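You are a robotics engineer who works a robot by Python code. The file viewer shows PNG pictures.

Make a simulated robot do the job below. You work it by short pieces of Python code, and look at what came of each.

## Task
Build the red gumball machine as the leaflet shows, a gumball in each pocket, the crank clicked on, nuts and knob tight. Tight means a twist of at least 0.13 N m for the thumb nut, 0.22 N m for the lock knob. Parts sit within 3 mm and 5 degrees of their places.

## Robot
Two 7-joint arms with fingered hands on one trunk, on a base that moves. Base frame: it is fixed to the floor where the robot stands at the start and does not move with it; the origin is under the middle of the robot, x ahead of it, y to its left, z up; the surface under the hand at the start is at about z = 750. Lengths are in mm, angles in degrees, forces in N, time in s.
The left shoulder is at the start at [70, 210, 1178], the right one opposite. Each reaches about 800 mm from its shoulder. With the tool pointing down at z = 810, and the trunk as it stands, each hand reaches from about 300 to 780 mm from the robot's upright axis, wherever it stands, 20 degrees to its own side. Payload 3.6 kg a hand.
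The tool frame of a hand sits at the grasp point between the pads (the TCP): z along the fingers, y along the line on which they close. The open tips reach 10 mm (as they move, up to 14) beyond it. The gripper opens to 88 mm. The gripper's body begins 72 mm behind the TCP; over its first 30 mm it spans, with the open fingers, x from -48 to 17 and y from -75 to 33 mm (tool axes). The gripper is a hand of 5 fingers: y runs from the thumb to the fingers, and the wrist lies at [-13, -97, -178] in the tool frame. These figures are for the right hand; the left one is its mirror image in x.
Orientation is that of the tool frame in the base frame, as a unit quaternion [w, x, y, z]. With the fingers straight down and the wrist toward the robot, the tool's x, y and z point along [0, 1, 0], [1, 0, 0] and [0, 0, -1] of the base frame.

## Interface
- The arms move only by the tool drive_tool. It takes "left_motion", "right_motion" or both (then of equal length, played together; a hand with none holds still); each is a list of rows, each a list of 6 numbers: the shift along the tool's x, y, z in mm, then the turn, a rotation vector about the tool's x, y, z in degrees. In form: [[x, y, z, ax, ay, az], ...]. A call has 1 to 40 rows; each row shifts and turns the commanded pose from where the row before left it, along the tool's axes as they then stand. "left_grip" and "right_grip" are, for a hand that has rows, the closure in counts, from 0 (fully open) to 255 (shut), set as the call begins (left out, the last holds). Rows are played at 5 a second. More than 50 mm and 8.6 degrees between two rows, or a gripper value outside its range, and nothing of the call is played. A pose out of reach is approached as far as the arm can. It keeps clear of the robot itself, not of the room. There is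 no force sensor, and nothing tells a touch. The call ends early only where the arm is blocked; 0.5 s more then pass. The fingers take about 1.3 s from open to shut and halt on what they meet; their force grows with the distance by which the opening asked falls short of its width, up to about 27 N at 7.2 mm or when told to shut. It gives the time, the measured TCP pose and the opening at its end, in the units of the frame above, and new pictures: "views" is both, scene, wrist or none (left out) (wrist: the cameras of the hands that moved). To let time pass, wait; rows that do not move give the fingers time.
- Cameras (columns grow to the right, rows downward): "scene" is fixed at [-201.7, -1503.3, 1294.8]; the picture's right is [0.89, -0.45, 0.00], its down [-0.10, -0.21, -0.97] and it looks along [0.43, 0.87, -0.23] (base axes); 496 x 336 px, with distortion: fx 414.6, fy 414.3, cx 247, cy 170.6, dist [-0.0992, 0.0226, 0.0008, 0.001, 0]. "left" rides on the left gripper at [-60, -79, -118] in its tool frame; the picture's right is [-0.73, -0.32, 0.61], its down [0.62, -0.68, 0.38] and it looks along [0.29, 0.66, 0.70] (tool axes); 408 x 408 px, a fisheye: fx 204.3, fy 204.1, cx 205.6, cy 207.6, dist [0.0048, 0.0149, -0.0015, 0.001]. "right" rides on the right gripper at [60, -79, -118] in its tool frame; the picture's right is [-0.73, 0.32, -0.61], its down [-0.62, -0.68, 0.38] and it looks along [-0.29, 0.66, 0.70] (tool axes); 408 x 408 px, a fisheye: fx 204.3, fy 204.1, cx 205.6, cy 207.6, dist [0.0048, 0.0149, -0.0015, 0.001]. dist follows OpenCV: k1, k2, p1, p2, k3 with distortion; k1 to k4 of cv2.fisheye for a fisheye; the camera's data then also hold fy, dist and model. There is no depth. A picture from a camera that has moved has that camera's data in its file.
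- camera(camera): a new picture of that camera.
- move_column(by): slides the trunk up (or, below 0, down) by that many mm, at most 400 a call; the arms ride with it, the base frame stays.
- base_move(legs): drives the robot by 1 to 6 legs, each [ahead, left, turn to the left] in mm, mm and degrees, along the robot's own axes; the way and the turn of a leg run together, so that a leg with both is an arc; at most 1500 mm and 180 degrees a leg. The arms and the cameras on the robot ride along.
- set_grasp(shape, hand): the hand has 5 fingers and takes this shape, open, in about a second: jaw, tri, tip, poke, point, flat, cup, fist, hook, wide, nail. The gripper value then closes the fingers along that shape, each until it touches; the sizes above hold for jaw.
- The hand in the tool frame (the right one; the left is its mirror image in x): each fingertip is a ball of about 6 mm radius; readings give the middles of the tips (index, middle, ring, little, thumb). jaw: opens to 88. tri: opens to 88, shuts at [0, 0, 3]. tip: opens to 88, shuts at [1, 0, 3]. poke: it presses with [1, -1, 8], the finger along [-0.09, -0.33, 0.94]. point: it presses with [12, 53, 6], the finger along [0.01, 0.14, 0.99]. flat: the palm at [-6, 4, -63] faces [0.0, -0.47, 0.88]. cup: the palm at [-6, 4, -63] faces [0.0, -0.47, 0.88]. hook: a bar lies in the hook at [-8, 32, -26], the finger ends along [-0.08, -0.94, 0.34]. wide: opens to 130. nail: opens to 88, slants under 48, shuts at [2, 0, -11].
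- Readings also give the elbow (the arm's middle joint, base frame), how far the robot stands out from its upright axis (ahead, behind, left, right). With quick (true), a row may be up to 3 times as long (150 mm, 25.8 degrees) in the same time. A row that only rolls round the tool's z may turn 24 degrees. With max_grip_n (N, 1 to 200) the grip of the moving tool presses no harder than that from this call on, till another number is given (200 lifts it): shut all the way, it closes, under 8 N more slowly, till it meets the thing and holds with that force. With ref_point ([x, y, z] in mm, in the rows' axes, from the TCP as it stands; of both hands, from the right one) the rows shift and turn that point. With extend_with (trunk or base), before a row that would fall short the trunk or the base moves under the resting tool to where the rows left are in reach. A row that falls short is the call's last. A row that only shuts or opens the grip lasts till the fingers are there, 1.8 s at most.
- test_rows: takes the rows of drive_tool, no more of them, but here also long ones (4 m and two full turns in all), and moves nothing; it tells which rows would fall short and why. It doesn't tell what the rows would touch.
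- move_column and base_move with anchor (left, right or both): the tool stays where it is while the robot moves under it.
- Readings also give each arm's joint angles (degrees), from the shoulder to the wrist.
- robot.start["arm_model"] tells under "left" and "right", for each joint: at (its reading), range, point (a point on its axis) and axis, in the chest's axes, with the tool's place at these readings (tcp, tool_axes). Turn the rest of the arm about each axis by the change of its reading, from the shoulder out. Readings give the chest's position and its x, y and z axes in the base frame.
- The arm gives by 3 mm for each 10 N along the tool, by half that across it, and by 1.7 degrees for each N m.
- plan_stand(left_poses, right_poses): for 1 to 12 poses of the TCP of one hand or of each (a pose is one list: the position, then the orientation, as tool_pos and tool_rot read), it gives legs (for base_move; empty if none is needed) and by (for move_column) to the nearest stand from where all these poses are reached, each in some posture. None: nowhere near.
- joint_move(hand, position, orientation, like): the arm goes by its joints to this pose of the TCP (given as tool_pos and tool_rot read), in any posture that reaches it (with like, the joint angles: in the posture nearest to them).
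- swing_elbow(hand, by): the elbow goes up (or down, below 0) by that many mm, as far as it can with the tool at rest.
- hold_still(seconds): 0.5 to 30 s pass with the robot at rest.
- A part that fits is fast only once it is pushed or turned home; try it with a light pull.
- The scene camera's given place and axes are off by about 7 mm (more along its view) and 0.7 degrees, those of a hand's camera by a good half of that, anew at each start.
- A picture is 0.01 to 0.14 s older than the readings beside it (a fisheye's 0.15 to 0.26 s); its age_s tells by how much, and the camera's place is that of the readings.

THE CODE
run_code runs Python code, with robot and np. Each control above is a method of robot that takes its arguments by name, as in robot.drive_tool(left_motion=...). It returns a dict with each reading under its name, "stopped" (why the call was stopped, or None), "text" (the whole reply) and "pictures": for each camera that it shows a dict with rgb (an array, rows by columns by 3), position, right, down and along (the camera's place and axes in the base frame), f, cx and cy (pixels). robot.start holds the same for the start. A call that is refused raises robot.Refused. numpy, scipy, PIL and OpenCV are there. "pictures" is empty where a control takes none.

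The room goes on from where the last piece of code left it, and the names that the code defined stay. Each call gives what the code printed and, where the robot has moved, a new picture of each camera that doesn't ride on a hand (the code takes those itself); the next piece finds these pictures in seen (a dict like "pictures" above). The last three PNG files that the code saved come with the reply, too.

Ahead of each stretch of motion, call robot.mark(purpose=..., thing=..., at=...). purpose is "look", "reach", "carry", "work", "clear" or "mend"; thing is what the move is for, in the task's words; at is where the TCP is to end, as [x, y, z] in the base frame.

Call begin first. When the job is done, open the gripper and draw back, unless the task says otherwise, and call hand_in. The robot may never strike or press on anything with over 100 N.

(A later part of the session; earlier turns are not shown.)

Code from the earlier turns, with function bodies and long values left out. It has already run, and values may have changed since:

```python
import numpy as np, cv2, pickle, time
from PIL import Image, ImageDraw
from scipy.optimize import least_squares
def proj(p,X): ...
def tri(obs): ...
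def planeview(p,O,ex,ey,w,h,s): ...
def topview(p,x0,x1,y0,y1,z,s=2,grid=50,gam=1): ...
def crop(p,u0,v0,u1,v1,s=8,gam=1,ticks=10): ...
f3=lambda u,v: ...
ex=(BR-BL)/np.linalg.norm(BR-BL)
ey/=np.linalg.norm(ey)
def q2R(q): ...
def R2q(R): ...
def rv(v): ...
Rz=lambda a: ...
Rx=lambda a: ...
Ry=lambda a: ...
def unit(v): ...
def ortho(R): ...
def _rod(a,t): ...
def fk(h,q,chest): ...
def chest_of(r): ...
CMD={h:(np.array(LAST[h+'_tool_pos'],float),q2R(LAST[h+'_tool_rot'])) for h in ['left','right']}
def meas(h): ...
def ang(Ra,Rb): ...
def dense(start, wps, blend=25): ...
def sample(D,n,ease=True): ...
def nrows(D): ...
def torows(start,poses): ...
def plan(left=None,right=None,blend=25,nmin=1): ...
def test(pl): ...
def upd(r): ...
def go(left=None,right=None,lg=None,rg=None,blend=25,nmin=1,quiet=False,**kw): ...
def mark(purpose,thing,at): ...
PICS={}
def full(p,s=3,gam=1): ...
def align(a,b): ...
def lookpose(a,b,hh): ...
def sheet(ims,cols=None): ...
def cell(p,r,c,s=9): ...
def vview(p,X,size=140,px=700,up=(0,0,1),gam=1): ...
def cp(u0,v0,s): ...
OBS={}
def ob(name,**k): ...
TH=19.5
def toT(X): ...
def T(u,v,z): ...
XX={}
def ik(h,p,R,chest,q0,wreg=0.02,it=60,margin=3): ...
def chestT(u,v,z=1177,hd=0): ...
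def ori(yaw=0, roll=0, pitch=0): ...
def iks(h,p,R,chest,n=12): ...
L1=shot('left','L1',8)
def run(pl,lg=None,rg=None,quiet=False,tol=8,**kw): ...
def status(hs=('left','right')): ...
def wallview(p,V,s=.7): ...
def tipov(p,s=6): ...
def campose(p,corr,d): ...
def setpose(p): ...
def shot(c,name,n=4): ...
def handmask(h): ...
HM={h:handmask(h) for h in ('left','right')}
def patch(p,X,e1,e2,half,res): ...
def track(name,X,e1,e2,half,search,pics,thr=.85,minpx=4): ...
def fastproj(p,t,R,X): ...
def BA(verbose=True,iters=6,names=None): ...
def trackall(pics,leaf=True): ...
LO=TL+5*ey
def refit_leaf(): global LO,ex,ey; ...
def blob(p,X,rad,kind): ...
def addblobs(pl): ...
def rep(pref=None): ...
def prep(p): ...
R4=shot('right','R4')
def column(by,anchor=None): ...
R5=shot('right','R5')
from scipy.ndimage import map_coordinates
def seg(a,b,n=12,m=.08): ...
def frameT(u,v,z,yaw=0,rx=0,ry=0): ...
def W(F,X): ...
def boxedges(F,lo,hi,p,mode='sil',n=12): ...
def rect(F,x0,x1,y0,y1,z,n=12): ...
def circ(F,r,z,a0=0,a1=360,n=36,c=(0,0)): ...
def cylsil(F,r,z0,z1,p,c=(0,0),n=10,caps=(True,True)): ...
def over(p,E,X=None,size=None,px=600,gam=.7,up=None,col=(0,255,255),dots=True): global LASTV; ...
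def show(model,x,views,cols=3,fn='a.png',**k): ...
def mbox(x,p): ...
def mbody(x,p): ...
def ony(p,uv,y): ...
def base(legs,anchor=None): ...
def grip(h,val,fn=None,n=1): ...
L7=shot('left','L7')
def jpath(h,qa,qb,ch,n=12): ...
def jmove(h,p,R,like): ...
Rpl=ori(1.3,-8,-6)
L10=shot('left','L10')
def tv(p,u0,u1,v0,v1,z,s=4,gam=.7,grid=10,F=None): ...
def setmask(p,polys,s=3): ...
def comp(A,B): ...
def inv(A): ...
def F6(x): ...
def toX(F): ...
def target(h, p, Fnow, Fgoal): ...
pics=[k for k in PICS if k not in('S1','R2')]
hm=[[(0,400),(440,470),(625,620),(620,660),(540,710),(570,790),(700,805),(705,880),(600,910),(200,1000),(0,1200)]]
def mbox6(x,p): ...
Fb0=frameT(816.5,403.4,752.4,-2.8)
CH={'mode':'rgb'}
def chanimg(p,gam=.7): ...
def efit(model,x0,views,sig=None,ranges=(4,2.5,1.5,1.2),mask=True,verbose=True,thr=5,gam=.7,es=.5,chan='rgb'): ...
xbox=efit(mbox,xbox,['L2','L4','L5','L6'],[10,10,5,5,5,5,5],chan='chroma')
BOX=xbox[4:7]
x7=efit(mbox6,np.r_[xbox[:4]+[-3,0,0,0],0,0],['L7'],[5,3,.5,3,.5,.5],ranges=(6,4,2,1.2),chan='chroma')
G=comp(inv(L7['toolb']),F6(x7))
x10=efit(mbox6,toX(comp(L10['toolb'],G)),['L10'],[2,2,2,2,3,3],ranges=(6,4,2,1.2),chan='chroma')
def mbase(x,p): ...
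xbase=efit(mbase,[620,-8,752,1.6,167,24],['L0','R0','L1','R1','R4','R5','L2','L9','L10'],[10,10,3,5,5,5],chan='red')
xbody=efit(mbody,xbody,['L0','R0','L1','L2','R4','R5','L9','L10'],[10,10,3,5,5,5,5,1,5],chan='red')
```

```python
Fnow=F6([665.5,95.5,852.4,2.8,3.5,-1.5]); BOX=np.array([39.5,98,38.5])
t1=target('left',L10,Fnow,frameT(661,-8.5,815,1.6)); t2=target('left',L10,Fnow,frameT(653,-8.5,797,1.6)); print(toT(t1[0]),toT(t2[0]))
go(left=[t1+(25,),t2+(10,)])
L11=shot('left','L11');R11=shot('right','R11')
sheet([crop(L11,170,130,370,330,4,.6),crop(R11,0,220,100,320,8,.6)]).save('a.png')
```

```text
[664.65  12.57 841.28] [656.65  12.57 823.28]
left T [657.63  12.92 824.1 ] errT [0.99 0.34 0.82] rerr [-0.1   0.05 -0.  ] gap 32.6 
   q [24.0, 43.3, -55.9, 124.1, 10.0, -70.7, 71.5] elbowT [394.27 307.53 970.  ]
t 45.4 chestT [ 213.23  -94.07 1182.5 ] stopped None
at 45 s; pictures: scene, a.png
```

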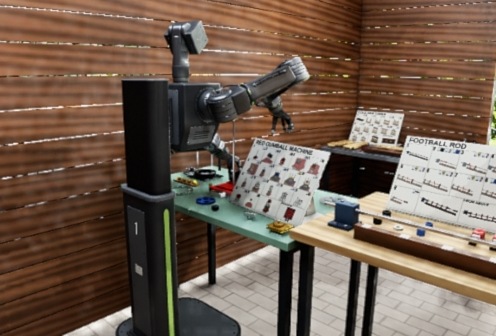

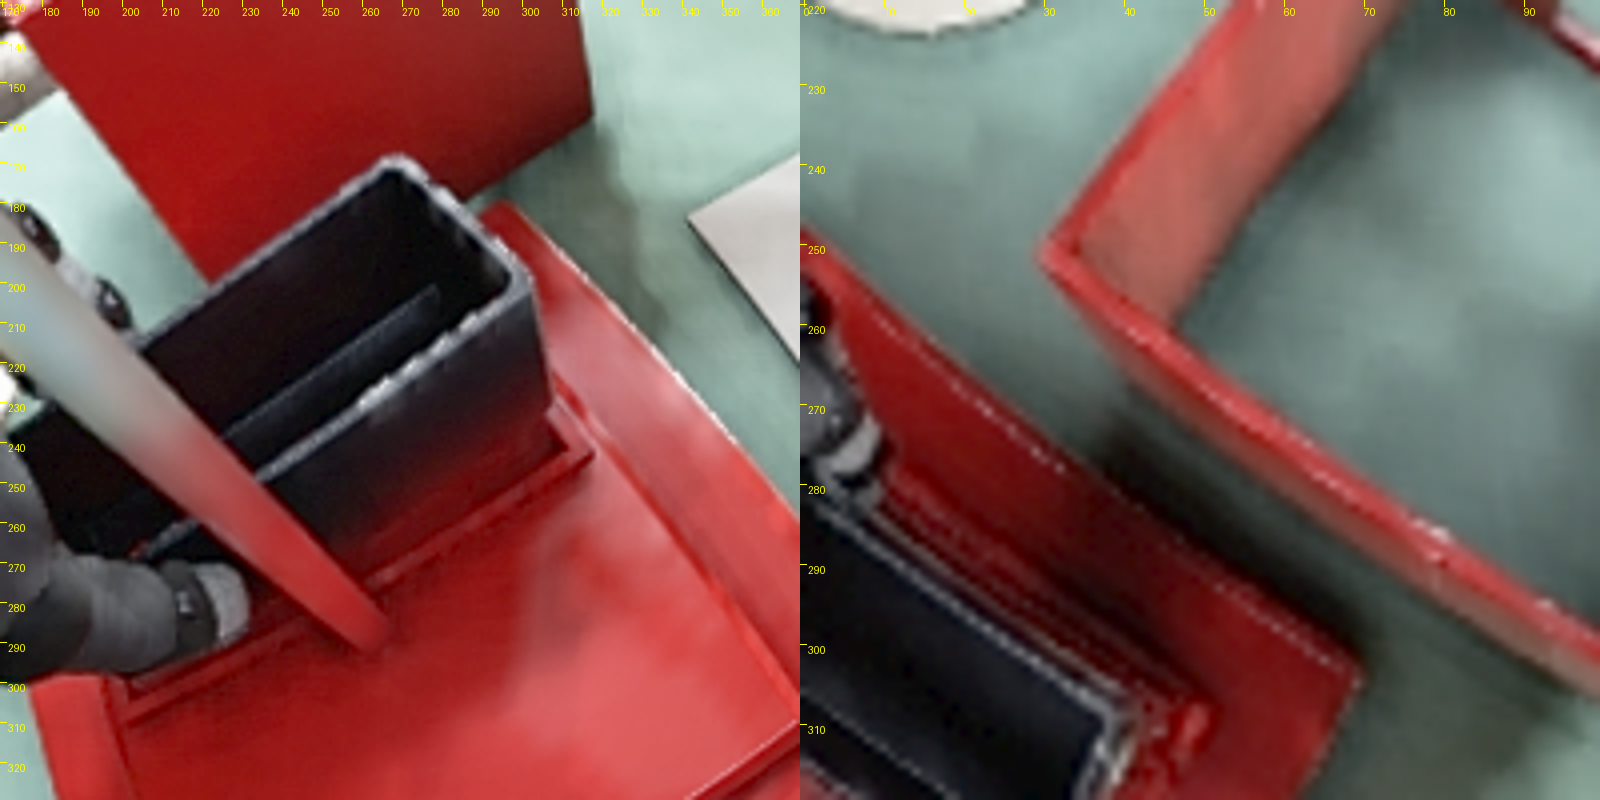

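```python
setmask(L11,hm+[[(480,480),(820,840),(780,880),(480,680)]])
setmask(R11,[[(0,700),(45,800),(30,860),(0,860)]])
def mboxv(x,p):
    F=F6(x); E=boxedges(F,[-BOX[0]/2,-BOX[1]/2,0],[BOX[0]/2,BOX[1]/2,BOX[2]],p,'sil',20)
    return E+rect(F,-BOX[0]/2+2,BOX[0]/2-2,-BOX[1]/2+2,BOX[1]/2-2,BOX[2],16)
x11=efit(mboxv,[654,-7,797,2.5,-3,0],['L11','R11'],[3,3,1.5,2,3,3],ranges=(3,2,1.2,1))
Fp=frameT(652,-8.5,785,1.6); pk=rect(Fp,-22,22,-51,51,0,20)
sheet([over('L11',mboxv(x11,L11)+pk,px=900),over('R11',mboxv(x11,R11)+pk,px=900)]).save('a.png')
```

```text
x [652.15  -7.13 798.04   4.45  -1.44   1.6 ] 
 sd [0.22 0.17 0.2  0.32 0.36 0.3 ] 
 {'L11': (76, 0.26), 'R11': (71, 0.21)}
at 45 s; pictures: a.png
```

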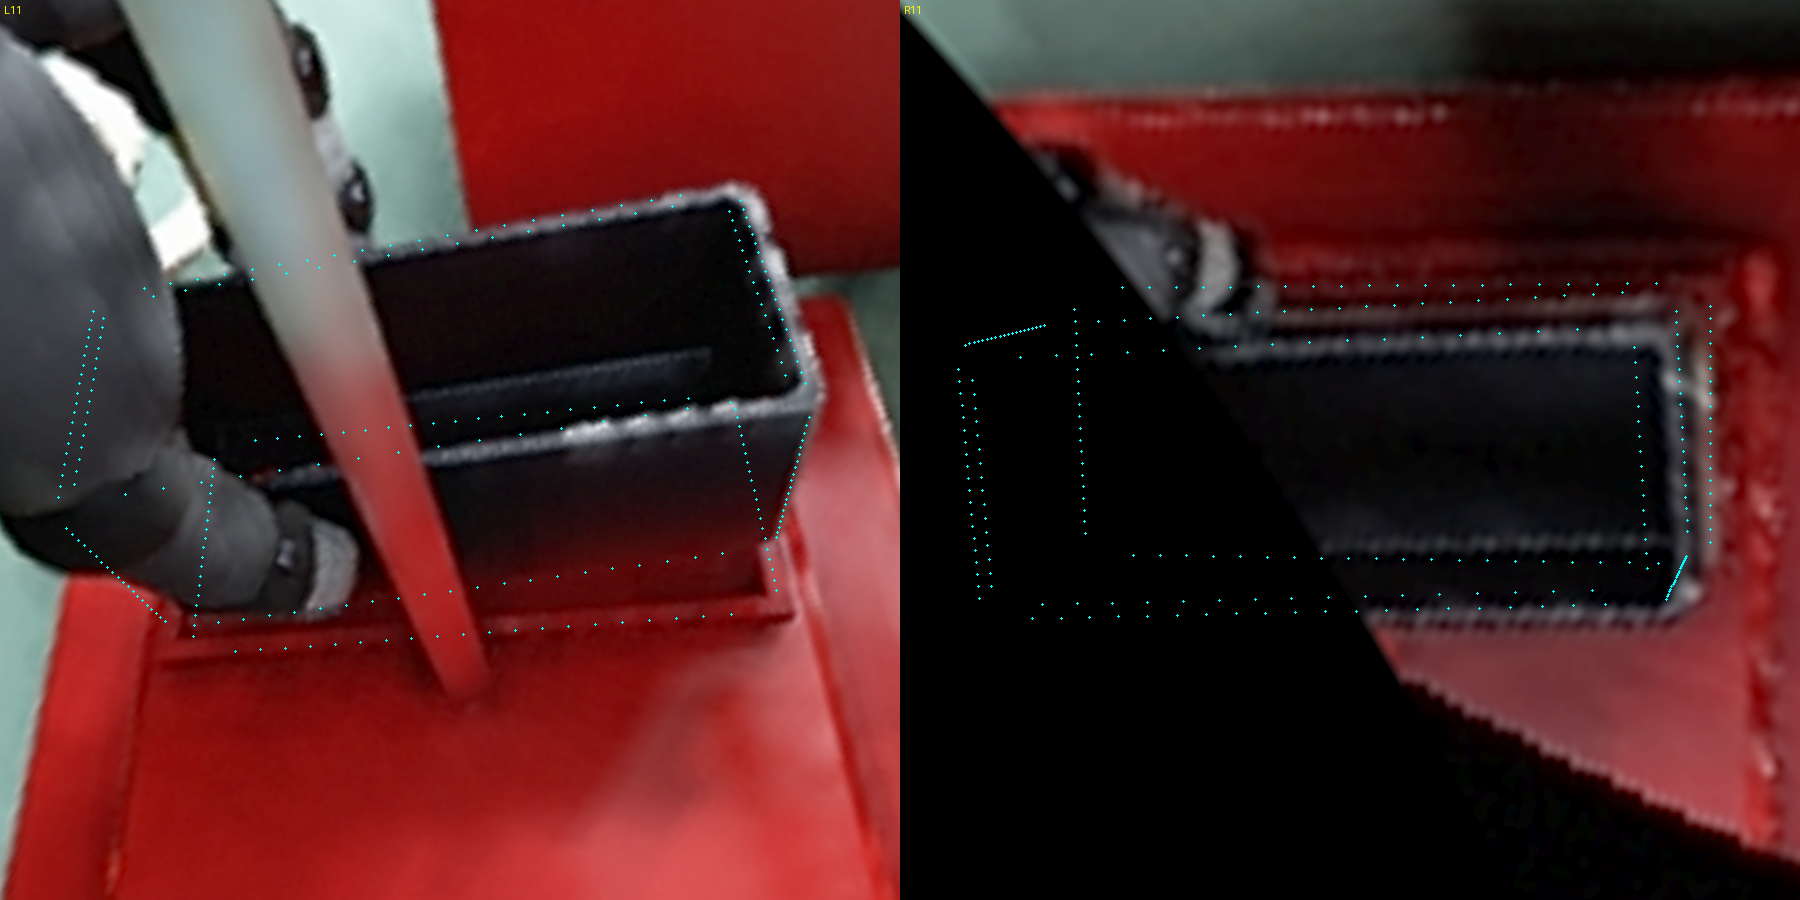

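```python
Fm=frameT(620,-8.5,0,1.6)
sheet([tv(k,-5,70,-70,65,z,6.5,.6,5,Fm) for z in (836,785) for k in ('L11','R11')]+[tv(k,-5,70,-70,65,785,6.5,.6,5,Fm) for k in ('L10','R5')],2).save('a.png')
```

```text
at 45 s; pictures: a.png
```

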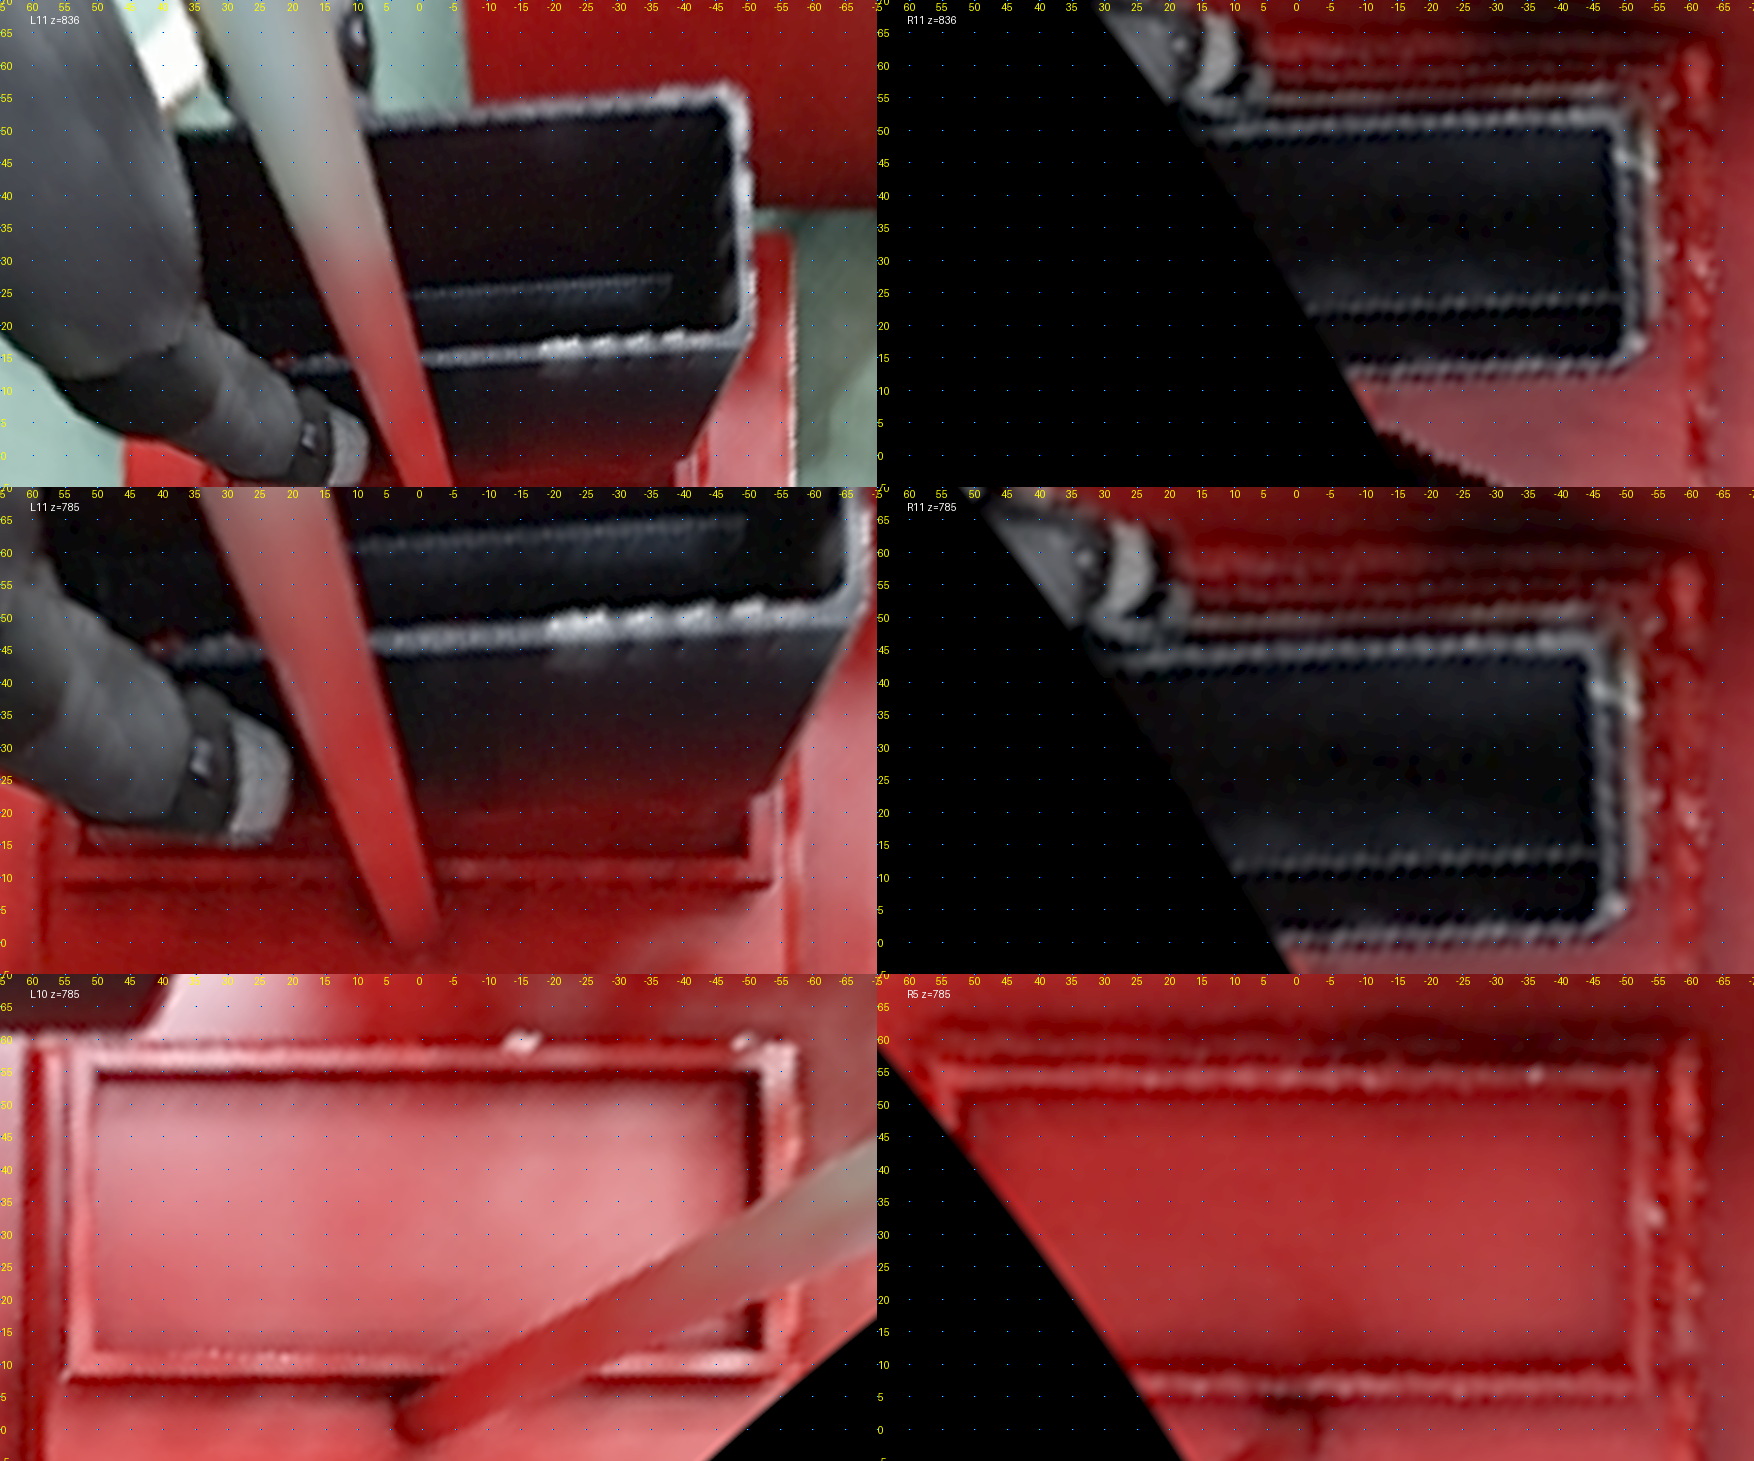

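```python
def rel(h,d=(0,0,0),rot=(0,0,0),about=None,start=None):
    p,R=start or CMD[h]; Q=Rz(TH)@rv(rot)@Rz(-TH); c=p if about is None else np.asarray(about,float)
    return (c+Q@(p-c)+T(*d),Q@R)
t1=rel('left',(0,1.8,-4),(0,0,-2.8),T(652,-8,800)); t2=rel('left',(0,0,-11),start=t1)
go(left=[t1+(5,),t2+(4,)])
L12=shot('left','L12');R12=shot('right','R12')
sheet([crop(L12,170,130,370,330,4,.5),tv(R12,-5,70,-70,65,824,6.5,.6,5,Fm),tv(L12,-5,70,-70,65,824,6.5,.6,5,Fm),tv(L12,-5,70,-70,65,787,6.5,.45,5,Fm)],2).save('a.png')
```

```text
left T [657.7   13.11 810.7 ] errT [ 0.05 -1.02  2.42] rerr [-0.23 -0.11 -0.07] gap 32.5 
   q [24.3, 44.5, -57.4, 121.8, 10.9, -65.6, 70.0] elbowT [392.42 313.7  977.  ]
t 47.1 chestT [ 211.44  -95.24 1182.6 ] stopped None
at 47 s; pictures: scene, a.png
```

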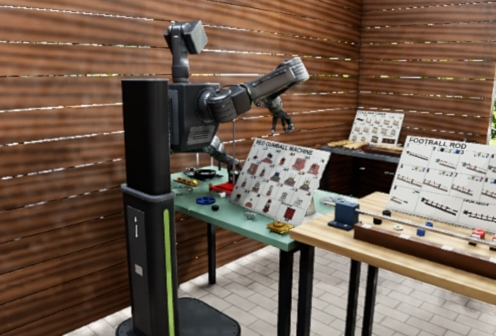

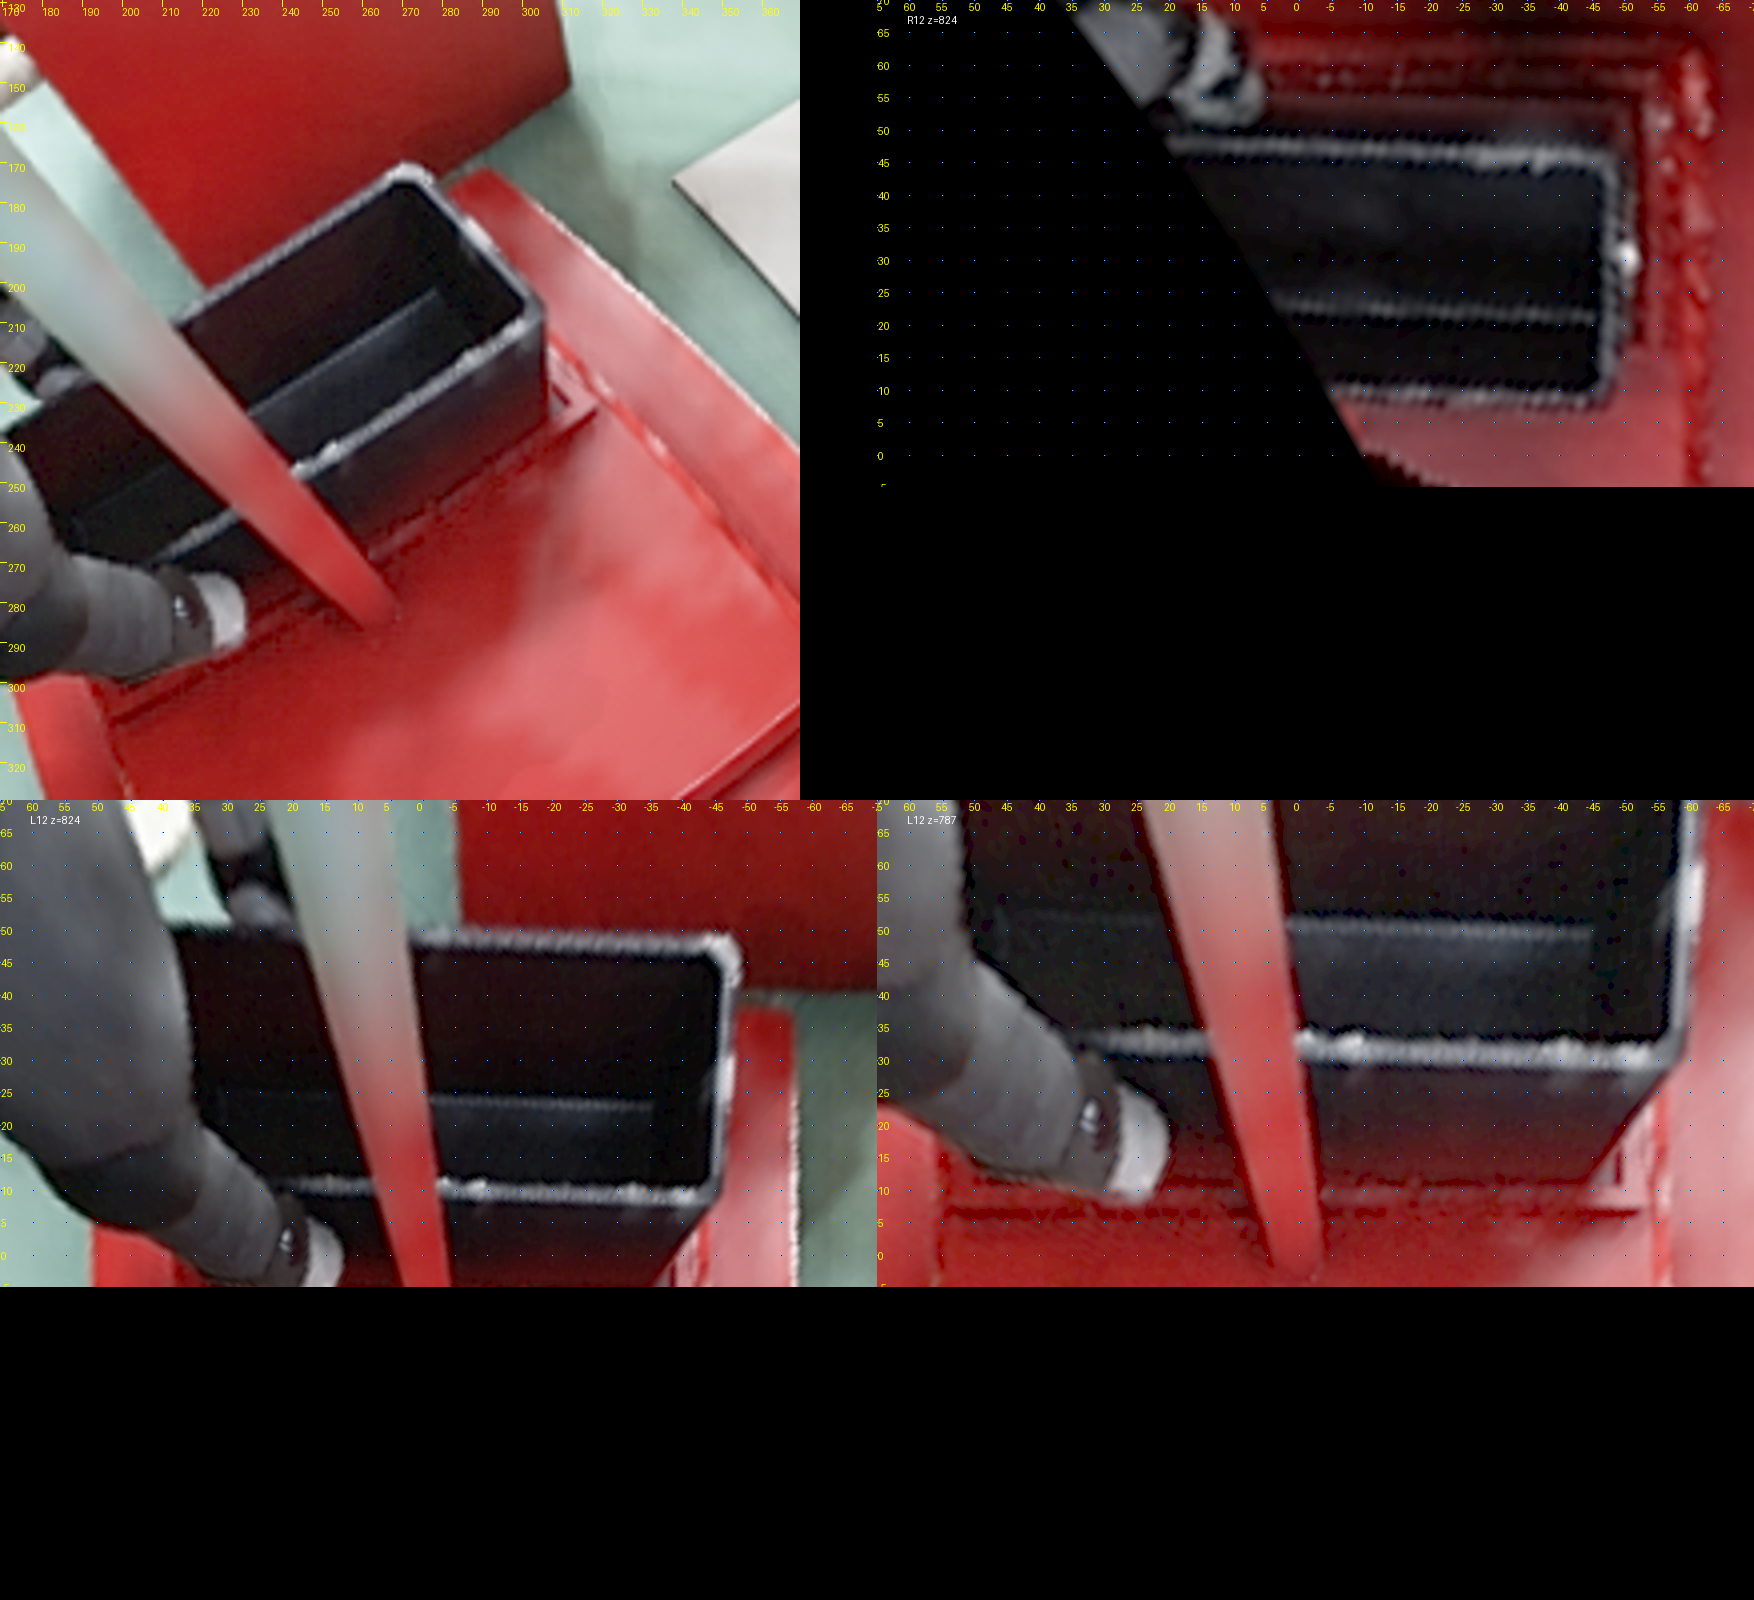

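```python
t1=rel('left',(1,-1.8,0),(0,0,1.5),T(652,-8,800))
go(left=[t1+(2,)])
mark('clear','coin box',T(668,130,930))
grip('left',95,200)
L13=shot('left','L13');R13=shot('right','R13')
sheet([crop(L13,170,130,370,330,4,.5),tv(R13,-5,70,-70,65,824,6.5,.6,5,Fm),tv(L13,-5,70,-70,65,824,6.5,.6,5,Fm),tv(L13,-5,70,-70,65,787,6.5,.45,5,Fm)],2).save('a.png')
```

```text
left T [657.74  13.52 809.5 ] errT [-0.33  1.05  1.22] rerr [ 0.11 -0.11 -0.09] gap 32.2 
   q [24.0, 43.7, -57.4, 121.9, 9.8, -67.3, 71.1] elbowT [394.65 310.69 974.3 ]
t 47.7 chestT [ 211.54  -94.96 1182.6 ] stopped None
left gap 58.0 [[-7.9, 33.0, 3.4], [6.9, 33.7, 4.0], [20.3, -5.3, -47.8], [30.7, -6.8, -52.5], [-0.2, -35.7, 2.8]] T [658.88  13.43 807.2 ] t 49.4 None
at 49 s; pictures: scene, a.png
```

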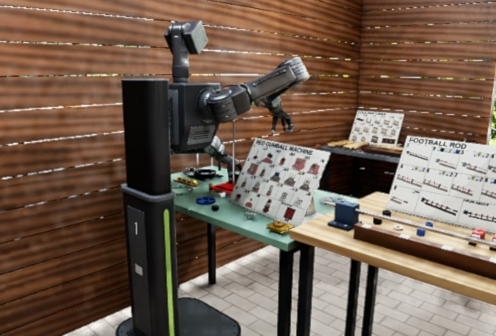

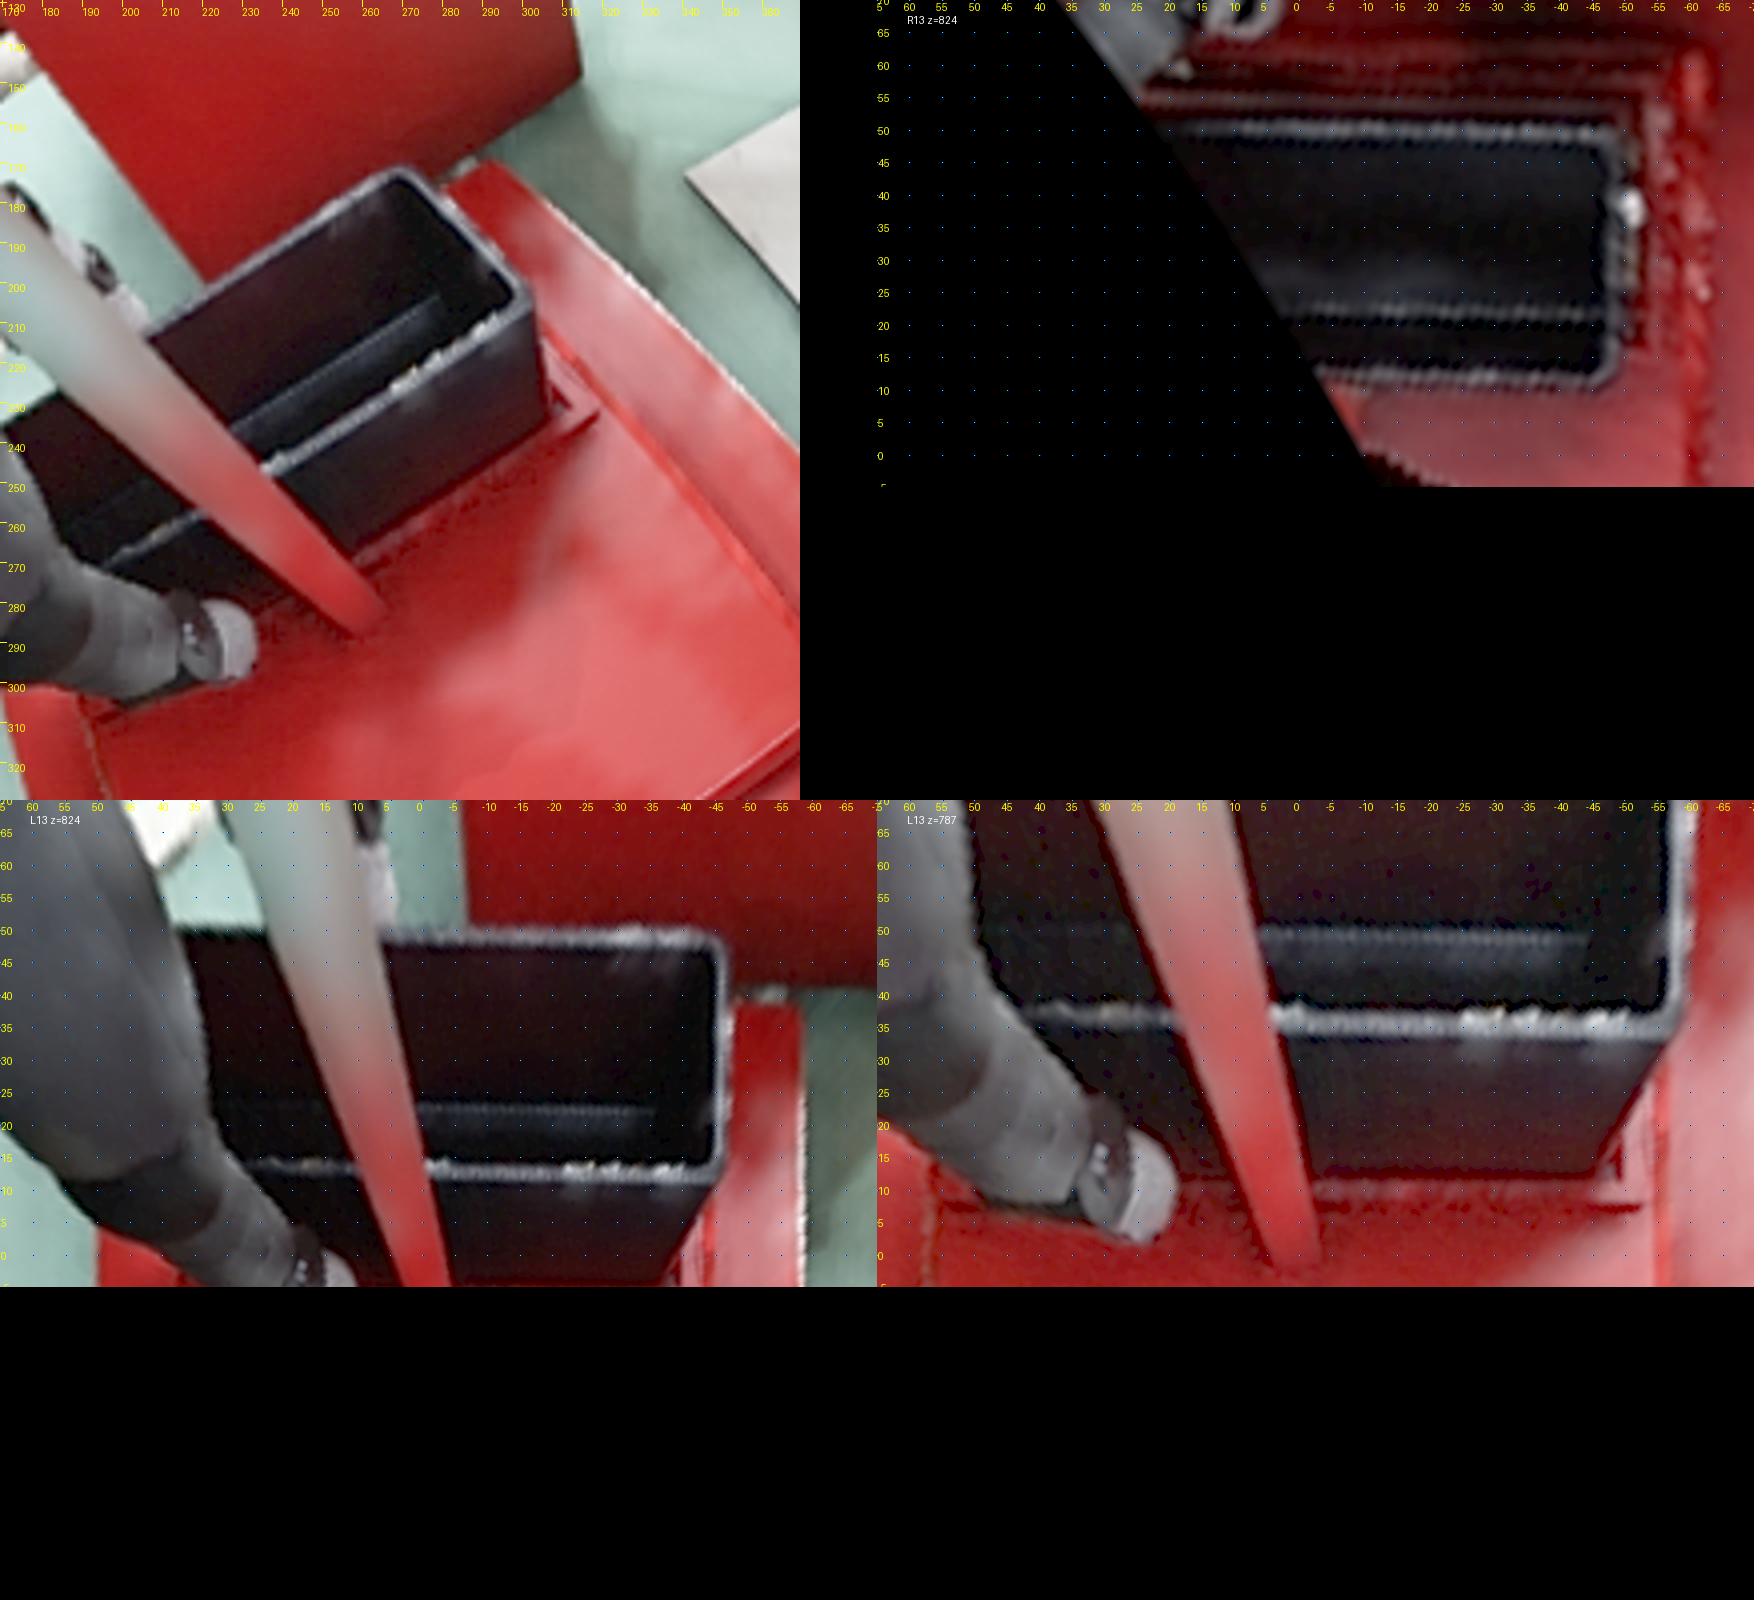

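```python
t1=rel('left',(0,8,32)); t2=rel('left',(0,110,90))
go(left=[t1+(20,),t2+(35,)])
L14=shot('left','L14')
def toolview(p,x=0,s=6,gam=.45,y0=-110,y1=70,z0=-120,z1=25):
    t,R=p['toolb']; a=planeview(p,t+R@[x,y0,z0],R[:,1],R[:,2],y1-y0,z1-z0,s); im=Image.fromarray((255*(a/255.)**gam).astype(np.uint8)); d=ImageDraw.Draw(im)
    for y in range(y0,y1,10):
        d.text(((y-y0)*s,1),str(y),fill=(255,255,0))
        for z in range(z0,z1,10): d.ellipse([(y-y0)*s-1,(z-z0)*s-1,(y-y0)*s+1,(z-z0)*s+1],fill=(255,0,0)); d.text((1,(z-z0)*s),str(z),fill=(255,255,0))
    return im
sheet([toolview(PICS['lf2'],3,5),toolview(L1,-3,5)]).save('a.png'); crop(L14,230,130,408,340,6,.6).save('b.png')
```

```text
left T [657.54 123.49 897.5 ] errT [-0.53  1.03 -0.78] rerr [ 0.11 -0.11 -0.09] gap 58.2 
   q [26.4, 68.8, -46.2, 132.3, 32.2, -59.4, 67.4] elbowT [ 353.6  394.6 1077.4]
t 51.2 chestT [ 214.34  -93.94 1183.4 ] stopped None
at 51 s; pictures: scene, a.png, b.png
```

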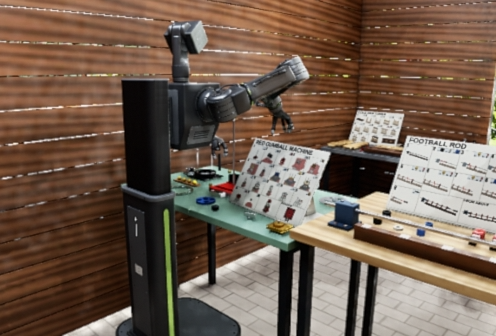

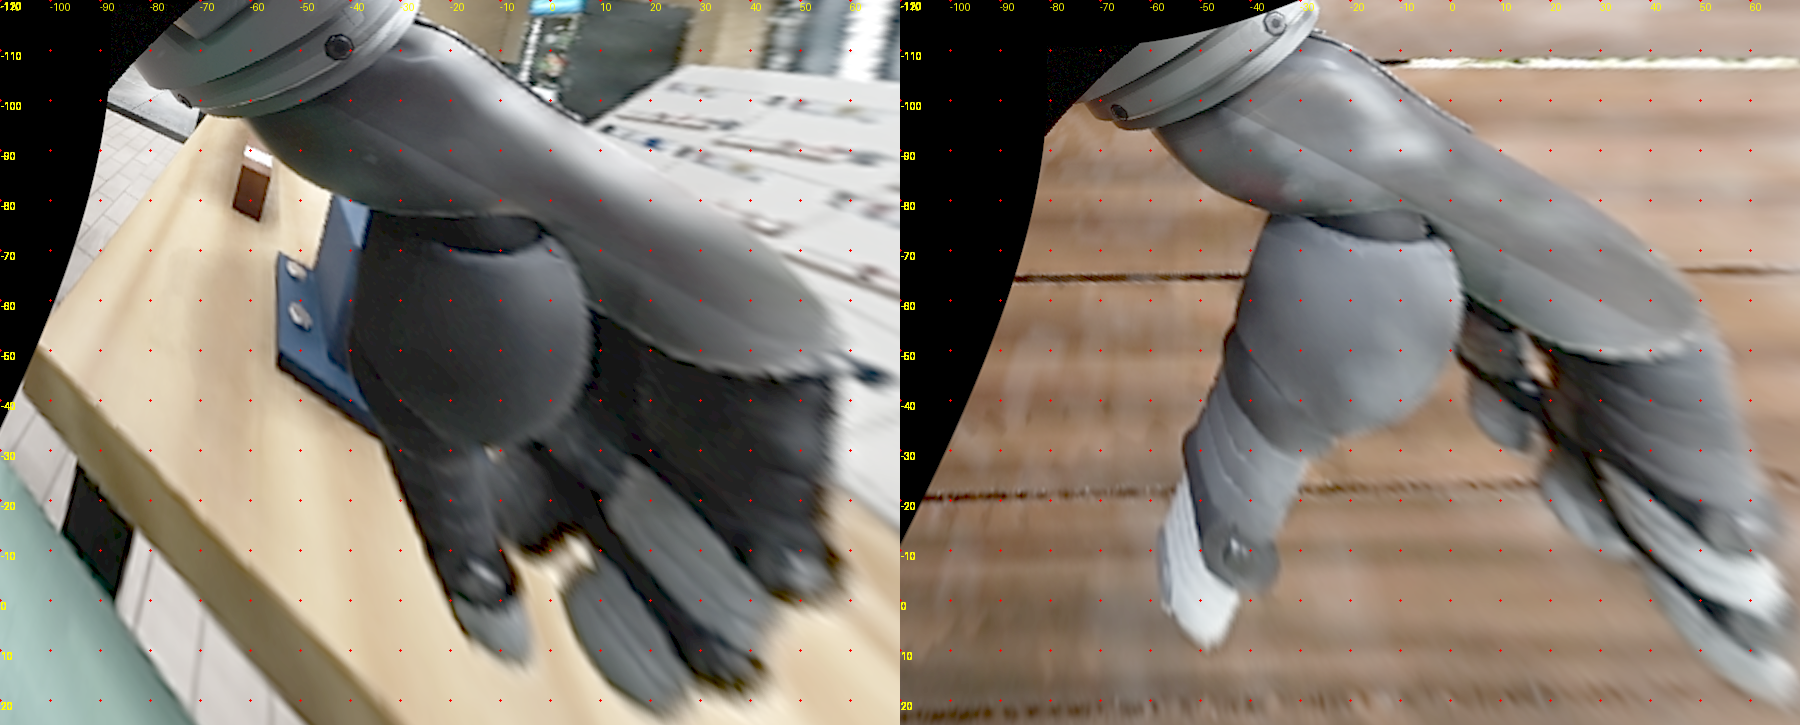

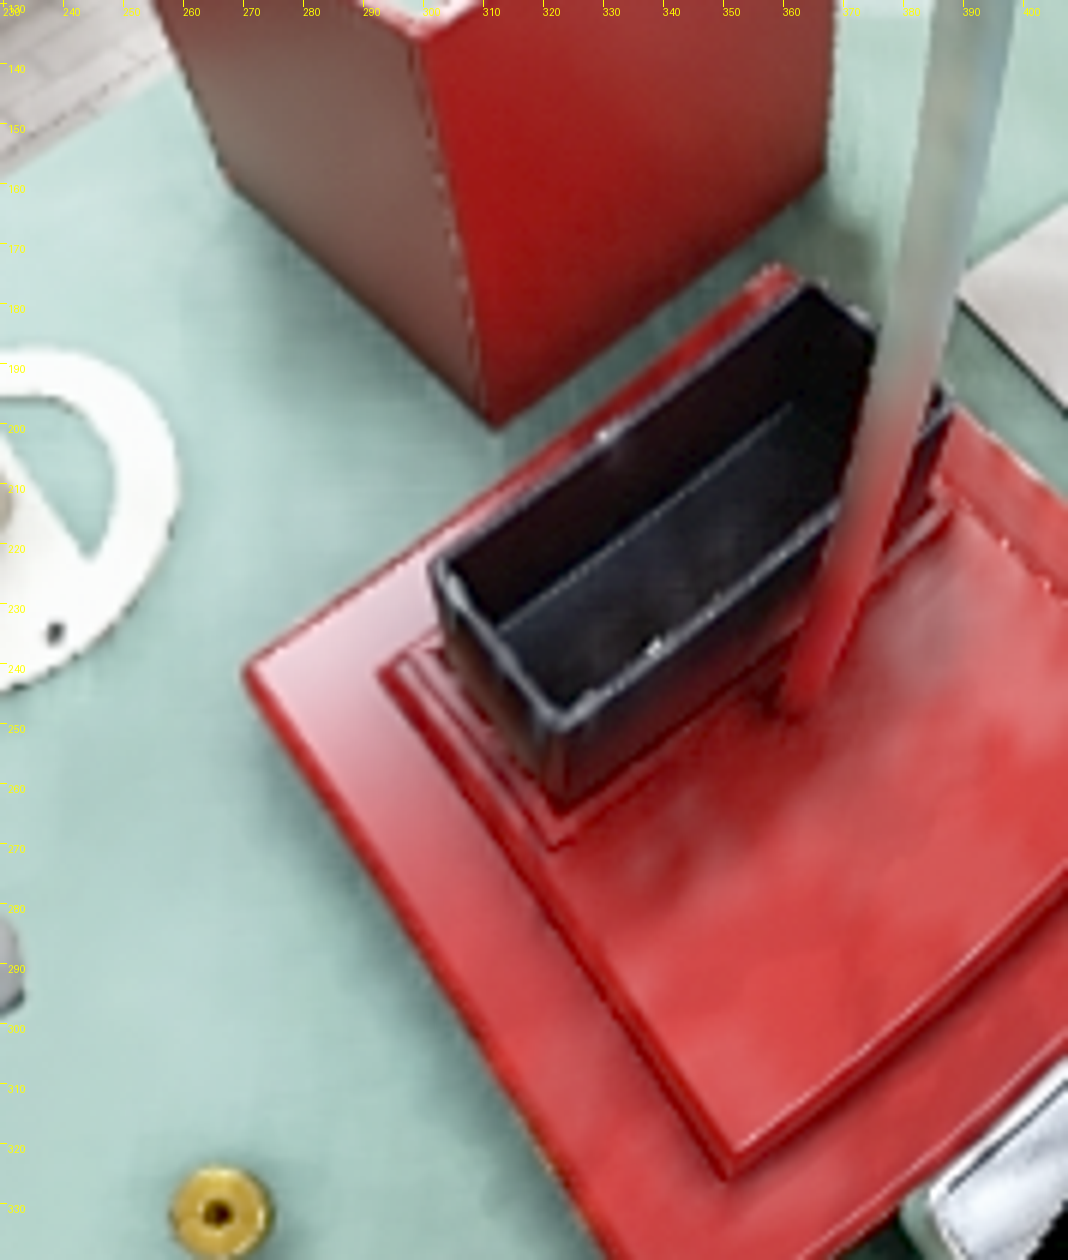

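```python
def enh(im,lo=2,hi=98):
    a=np.asarray(im).astype(float); l,h=np.percentile(a,[lo,hi]); return Image.fromarray(np.clip((a-l)/(h-l)*255,0,255).astype(np.uint8))
def gprof(x): # centre u,v,z0, rbottom, rmax, zmax, rtop, H
    F=frameT(x[0],x[1],x[2]); return [circ(F,x[3],0),circ(F,x[4],x[5]),circ(F,x[6],x[7])]
xg=[795,-255,752,62,80,68,58,135]
sheet([over(k,gprof(xg),T(795,-255,820),240,600,1.0) for k in ['R3','R4','R5','R11','L0','L10']],3).save('a.png')
sheet([crop(PICS['lf1'],205,155,206,156),crop(PICS['lf1'],205,155,206,156)]); Image.fromarray(planeview(PICS['lf1'],LO+165*ex+160*ey,ex,ey,150,130,9)).save('b.png')
```

```text
at 51 s; pictures: a.png, b.png
```

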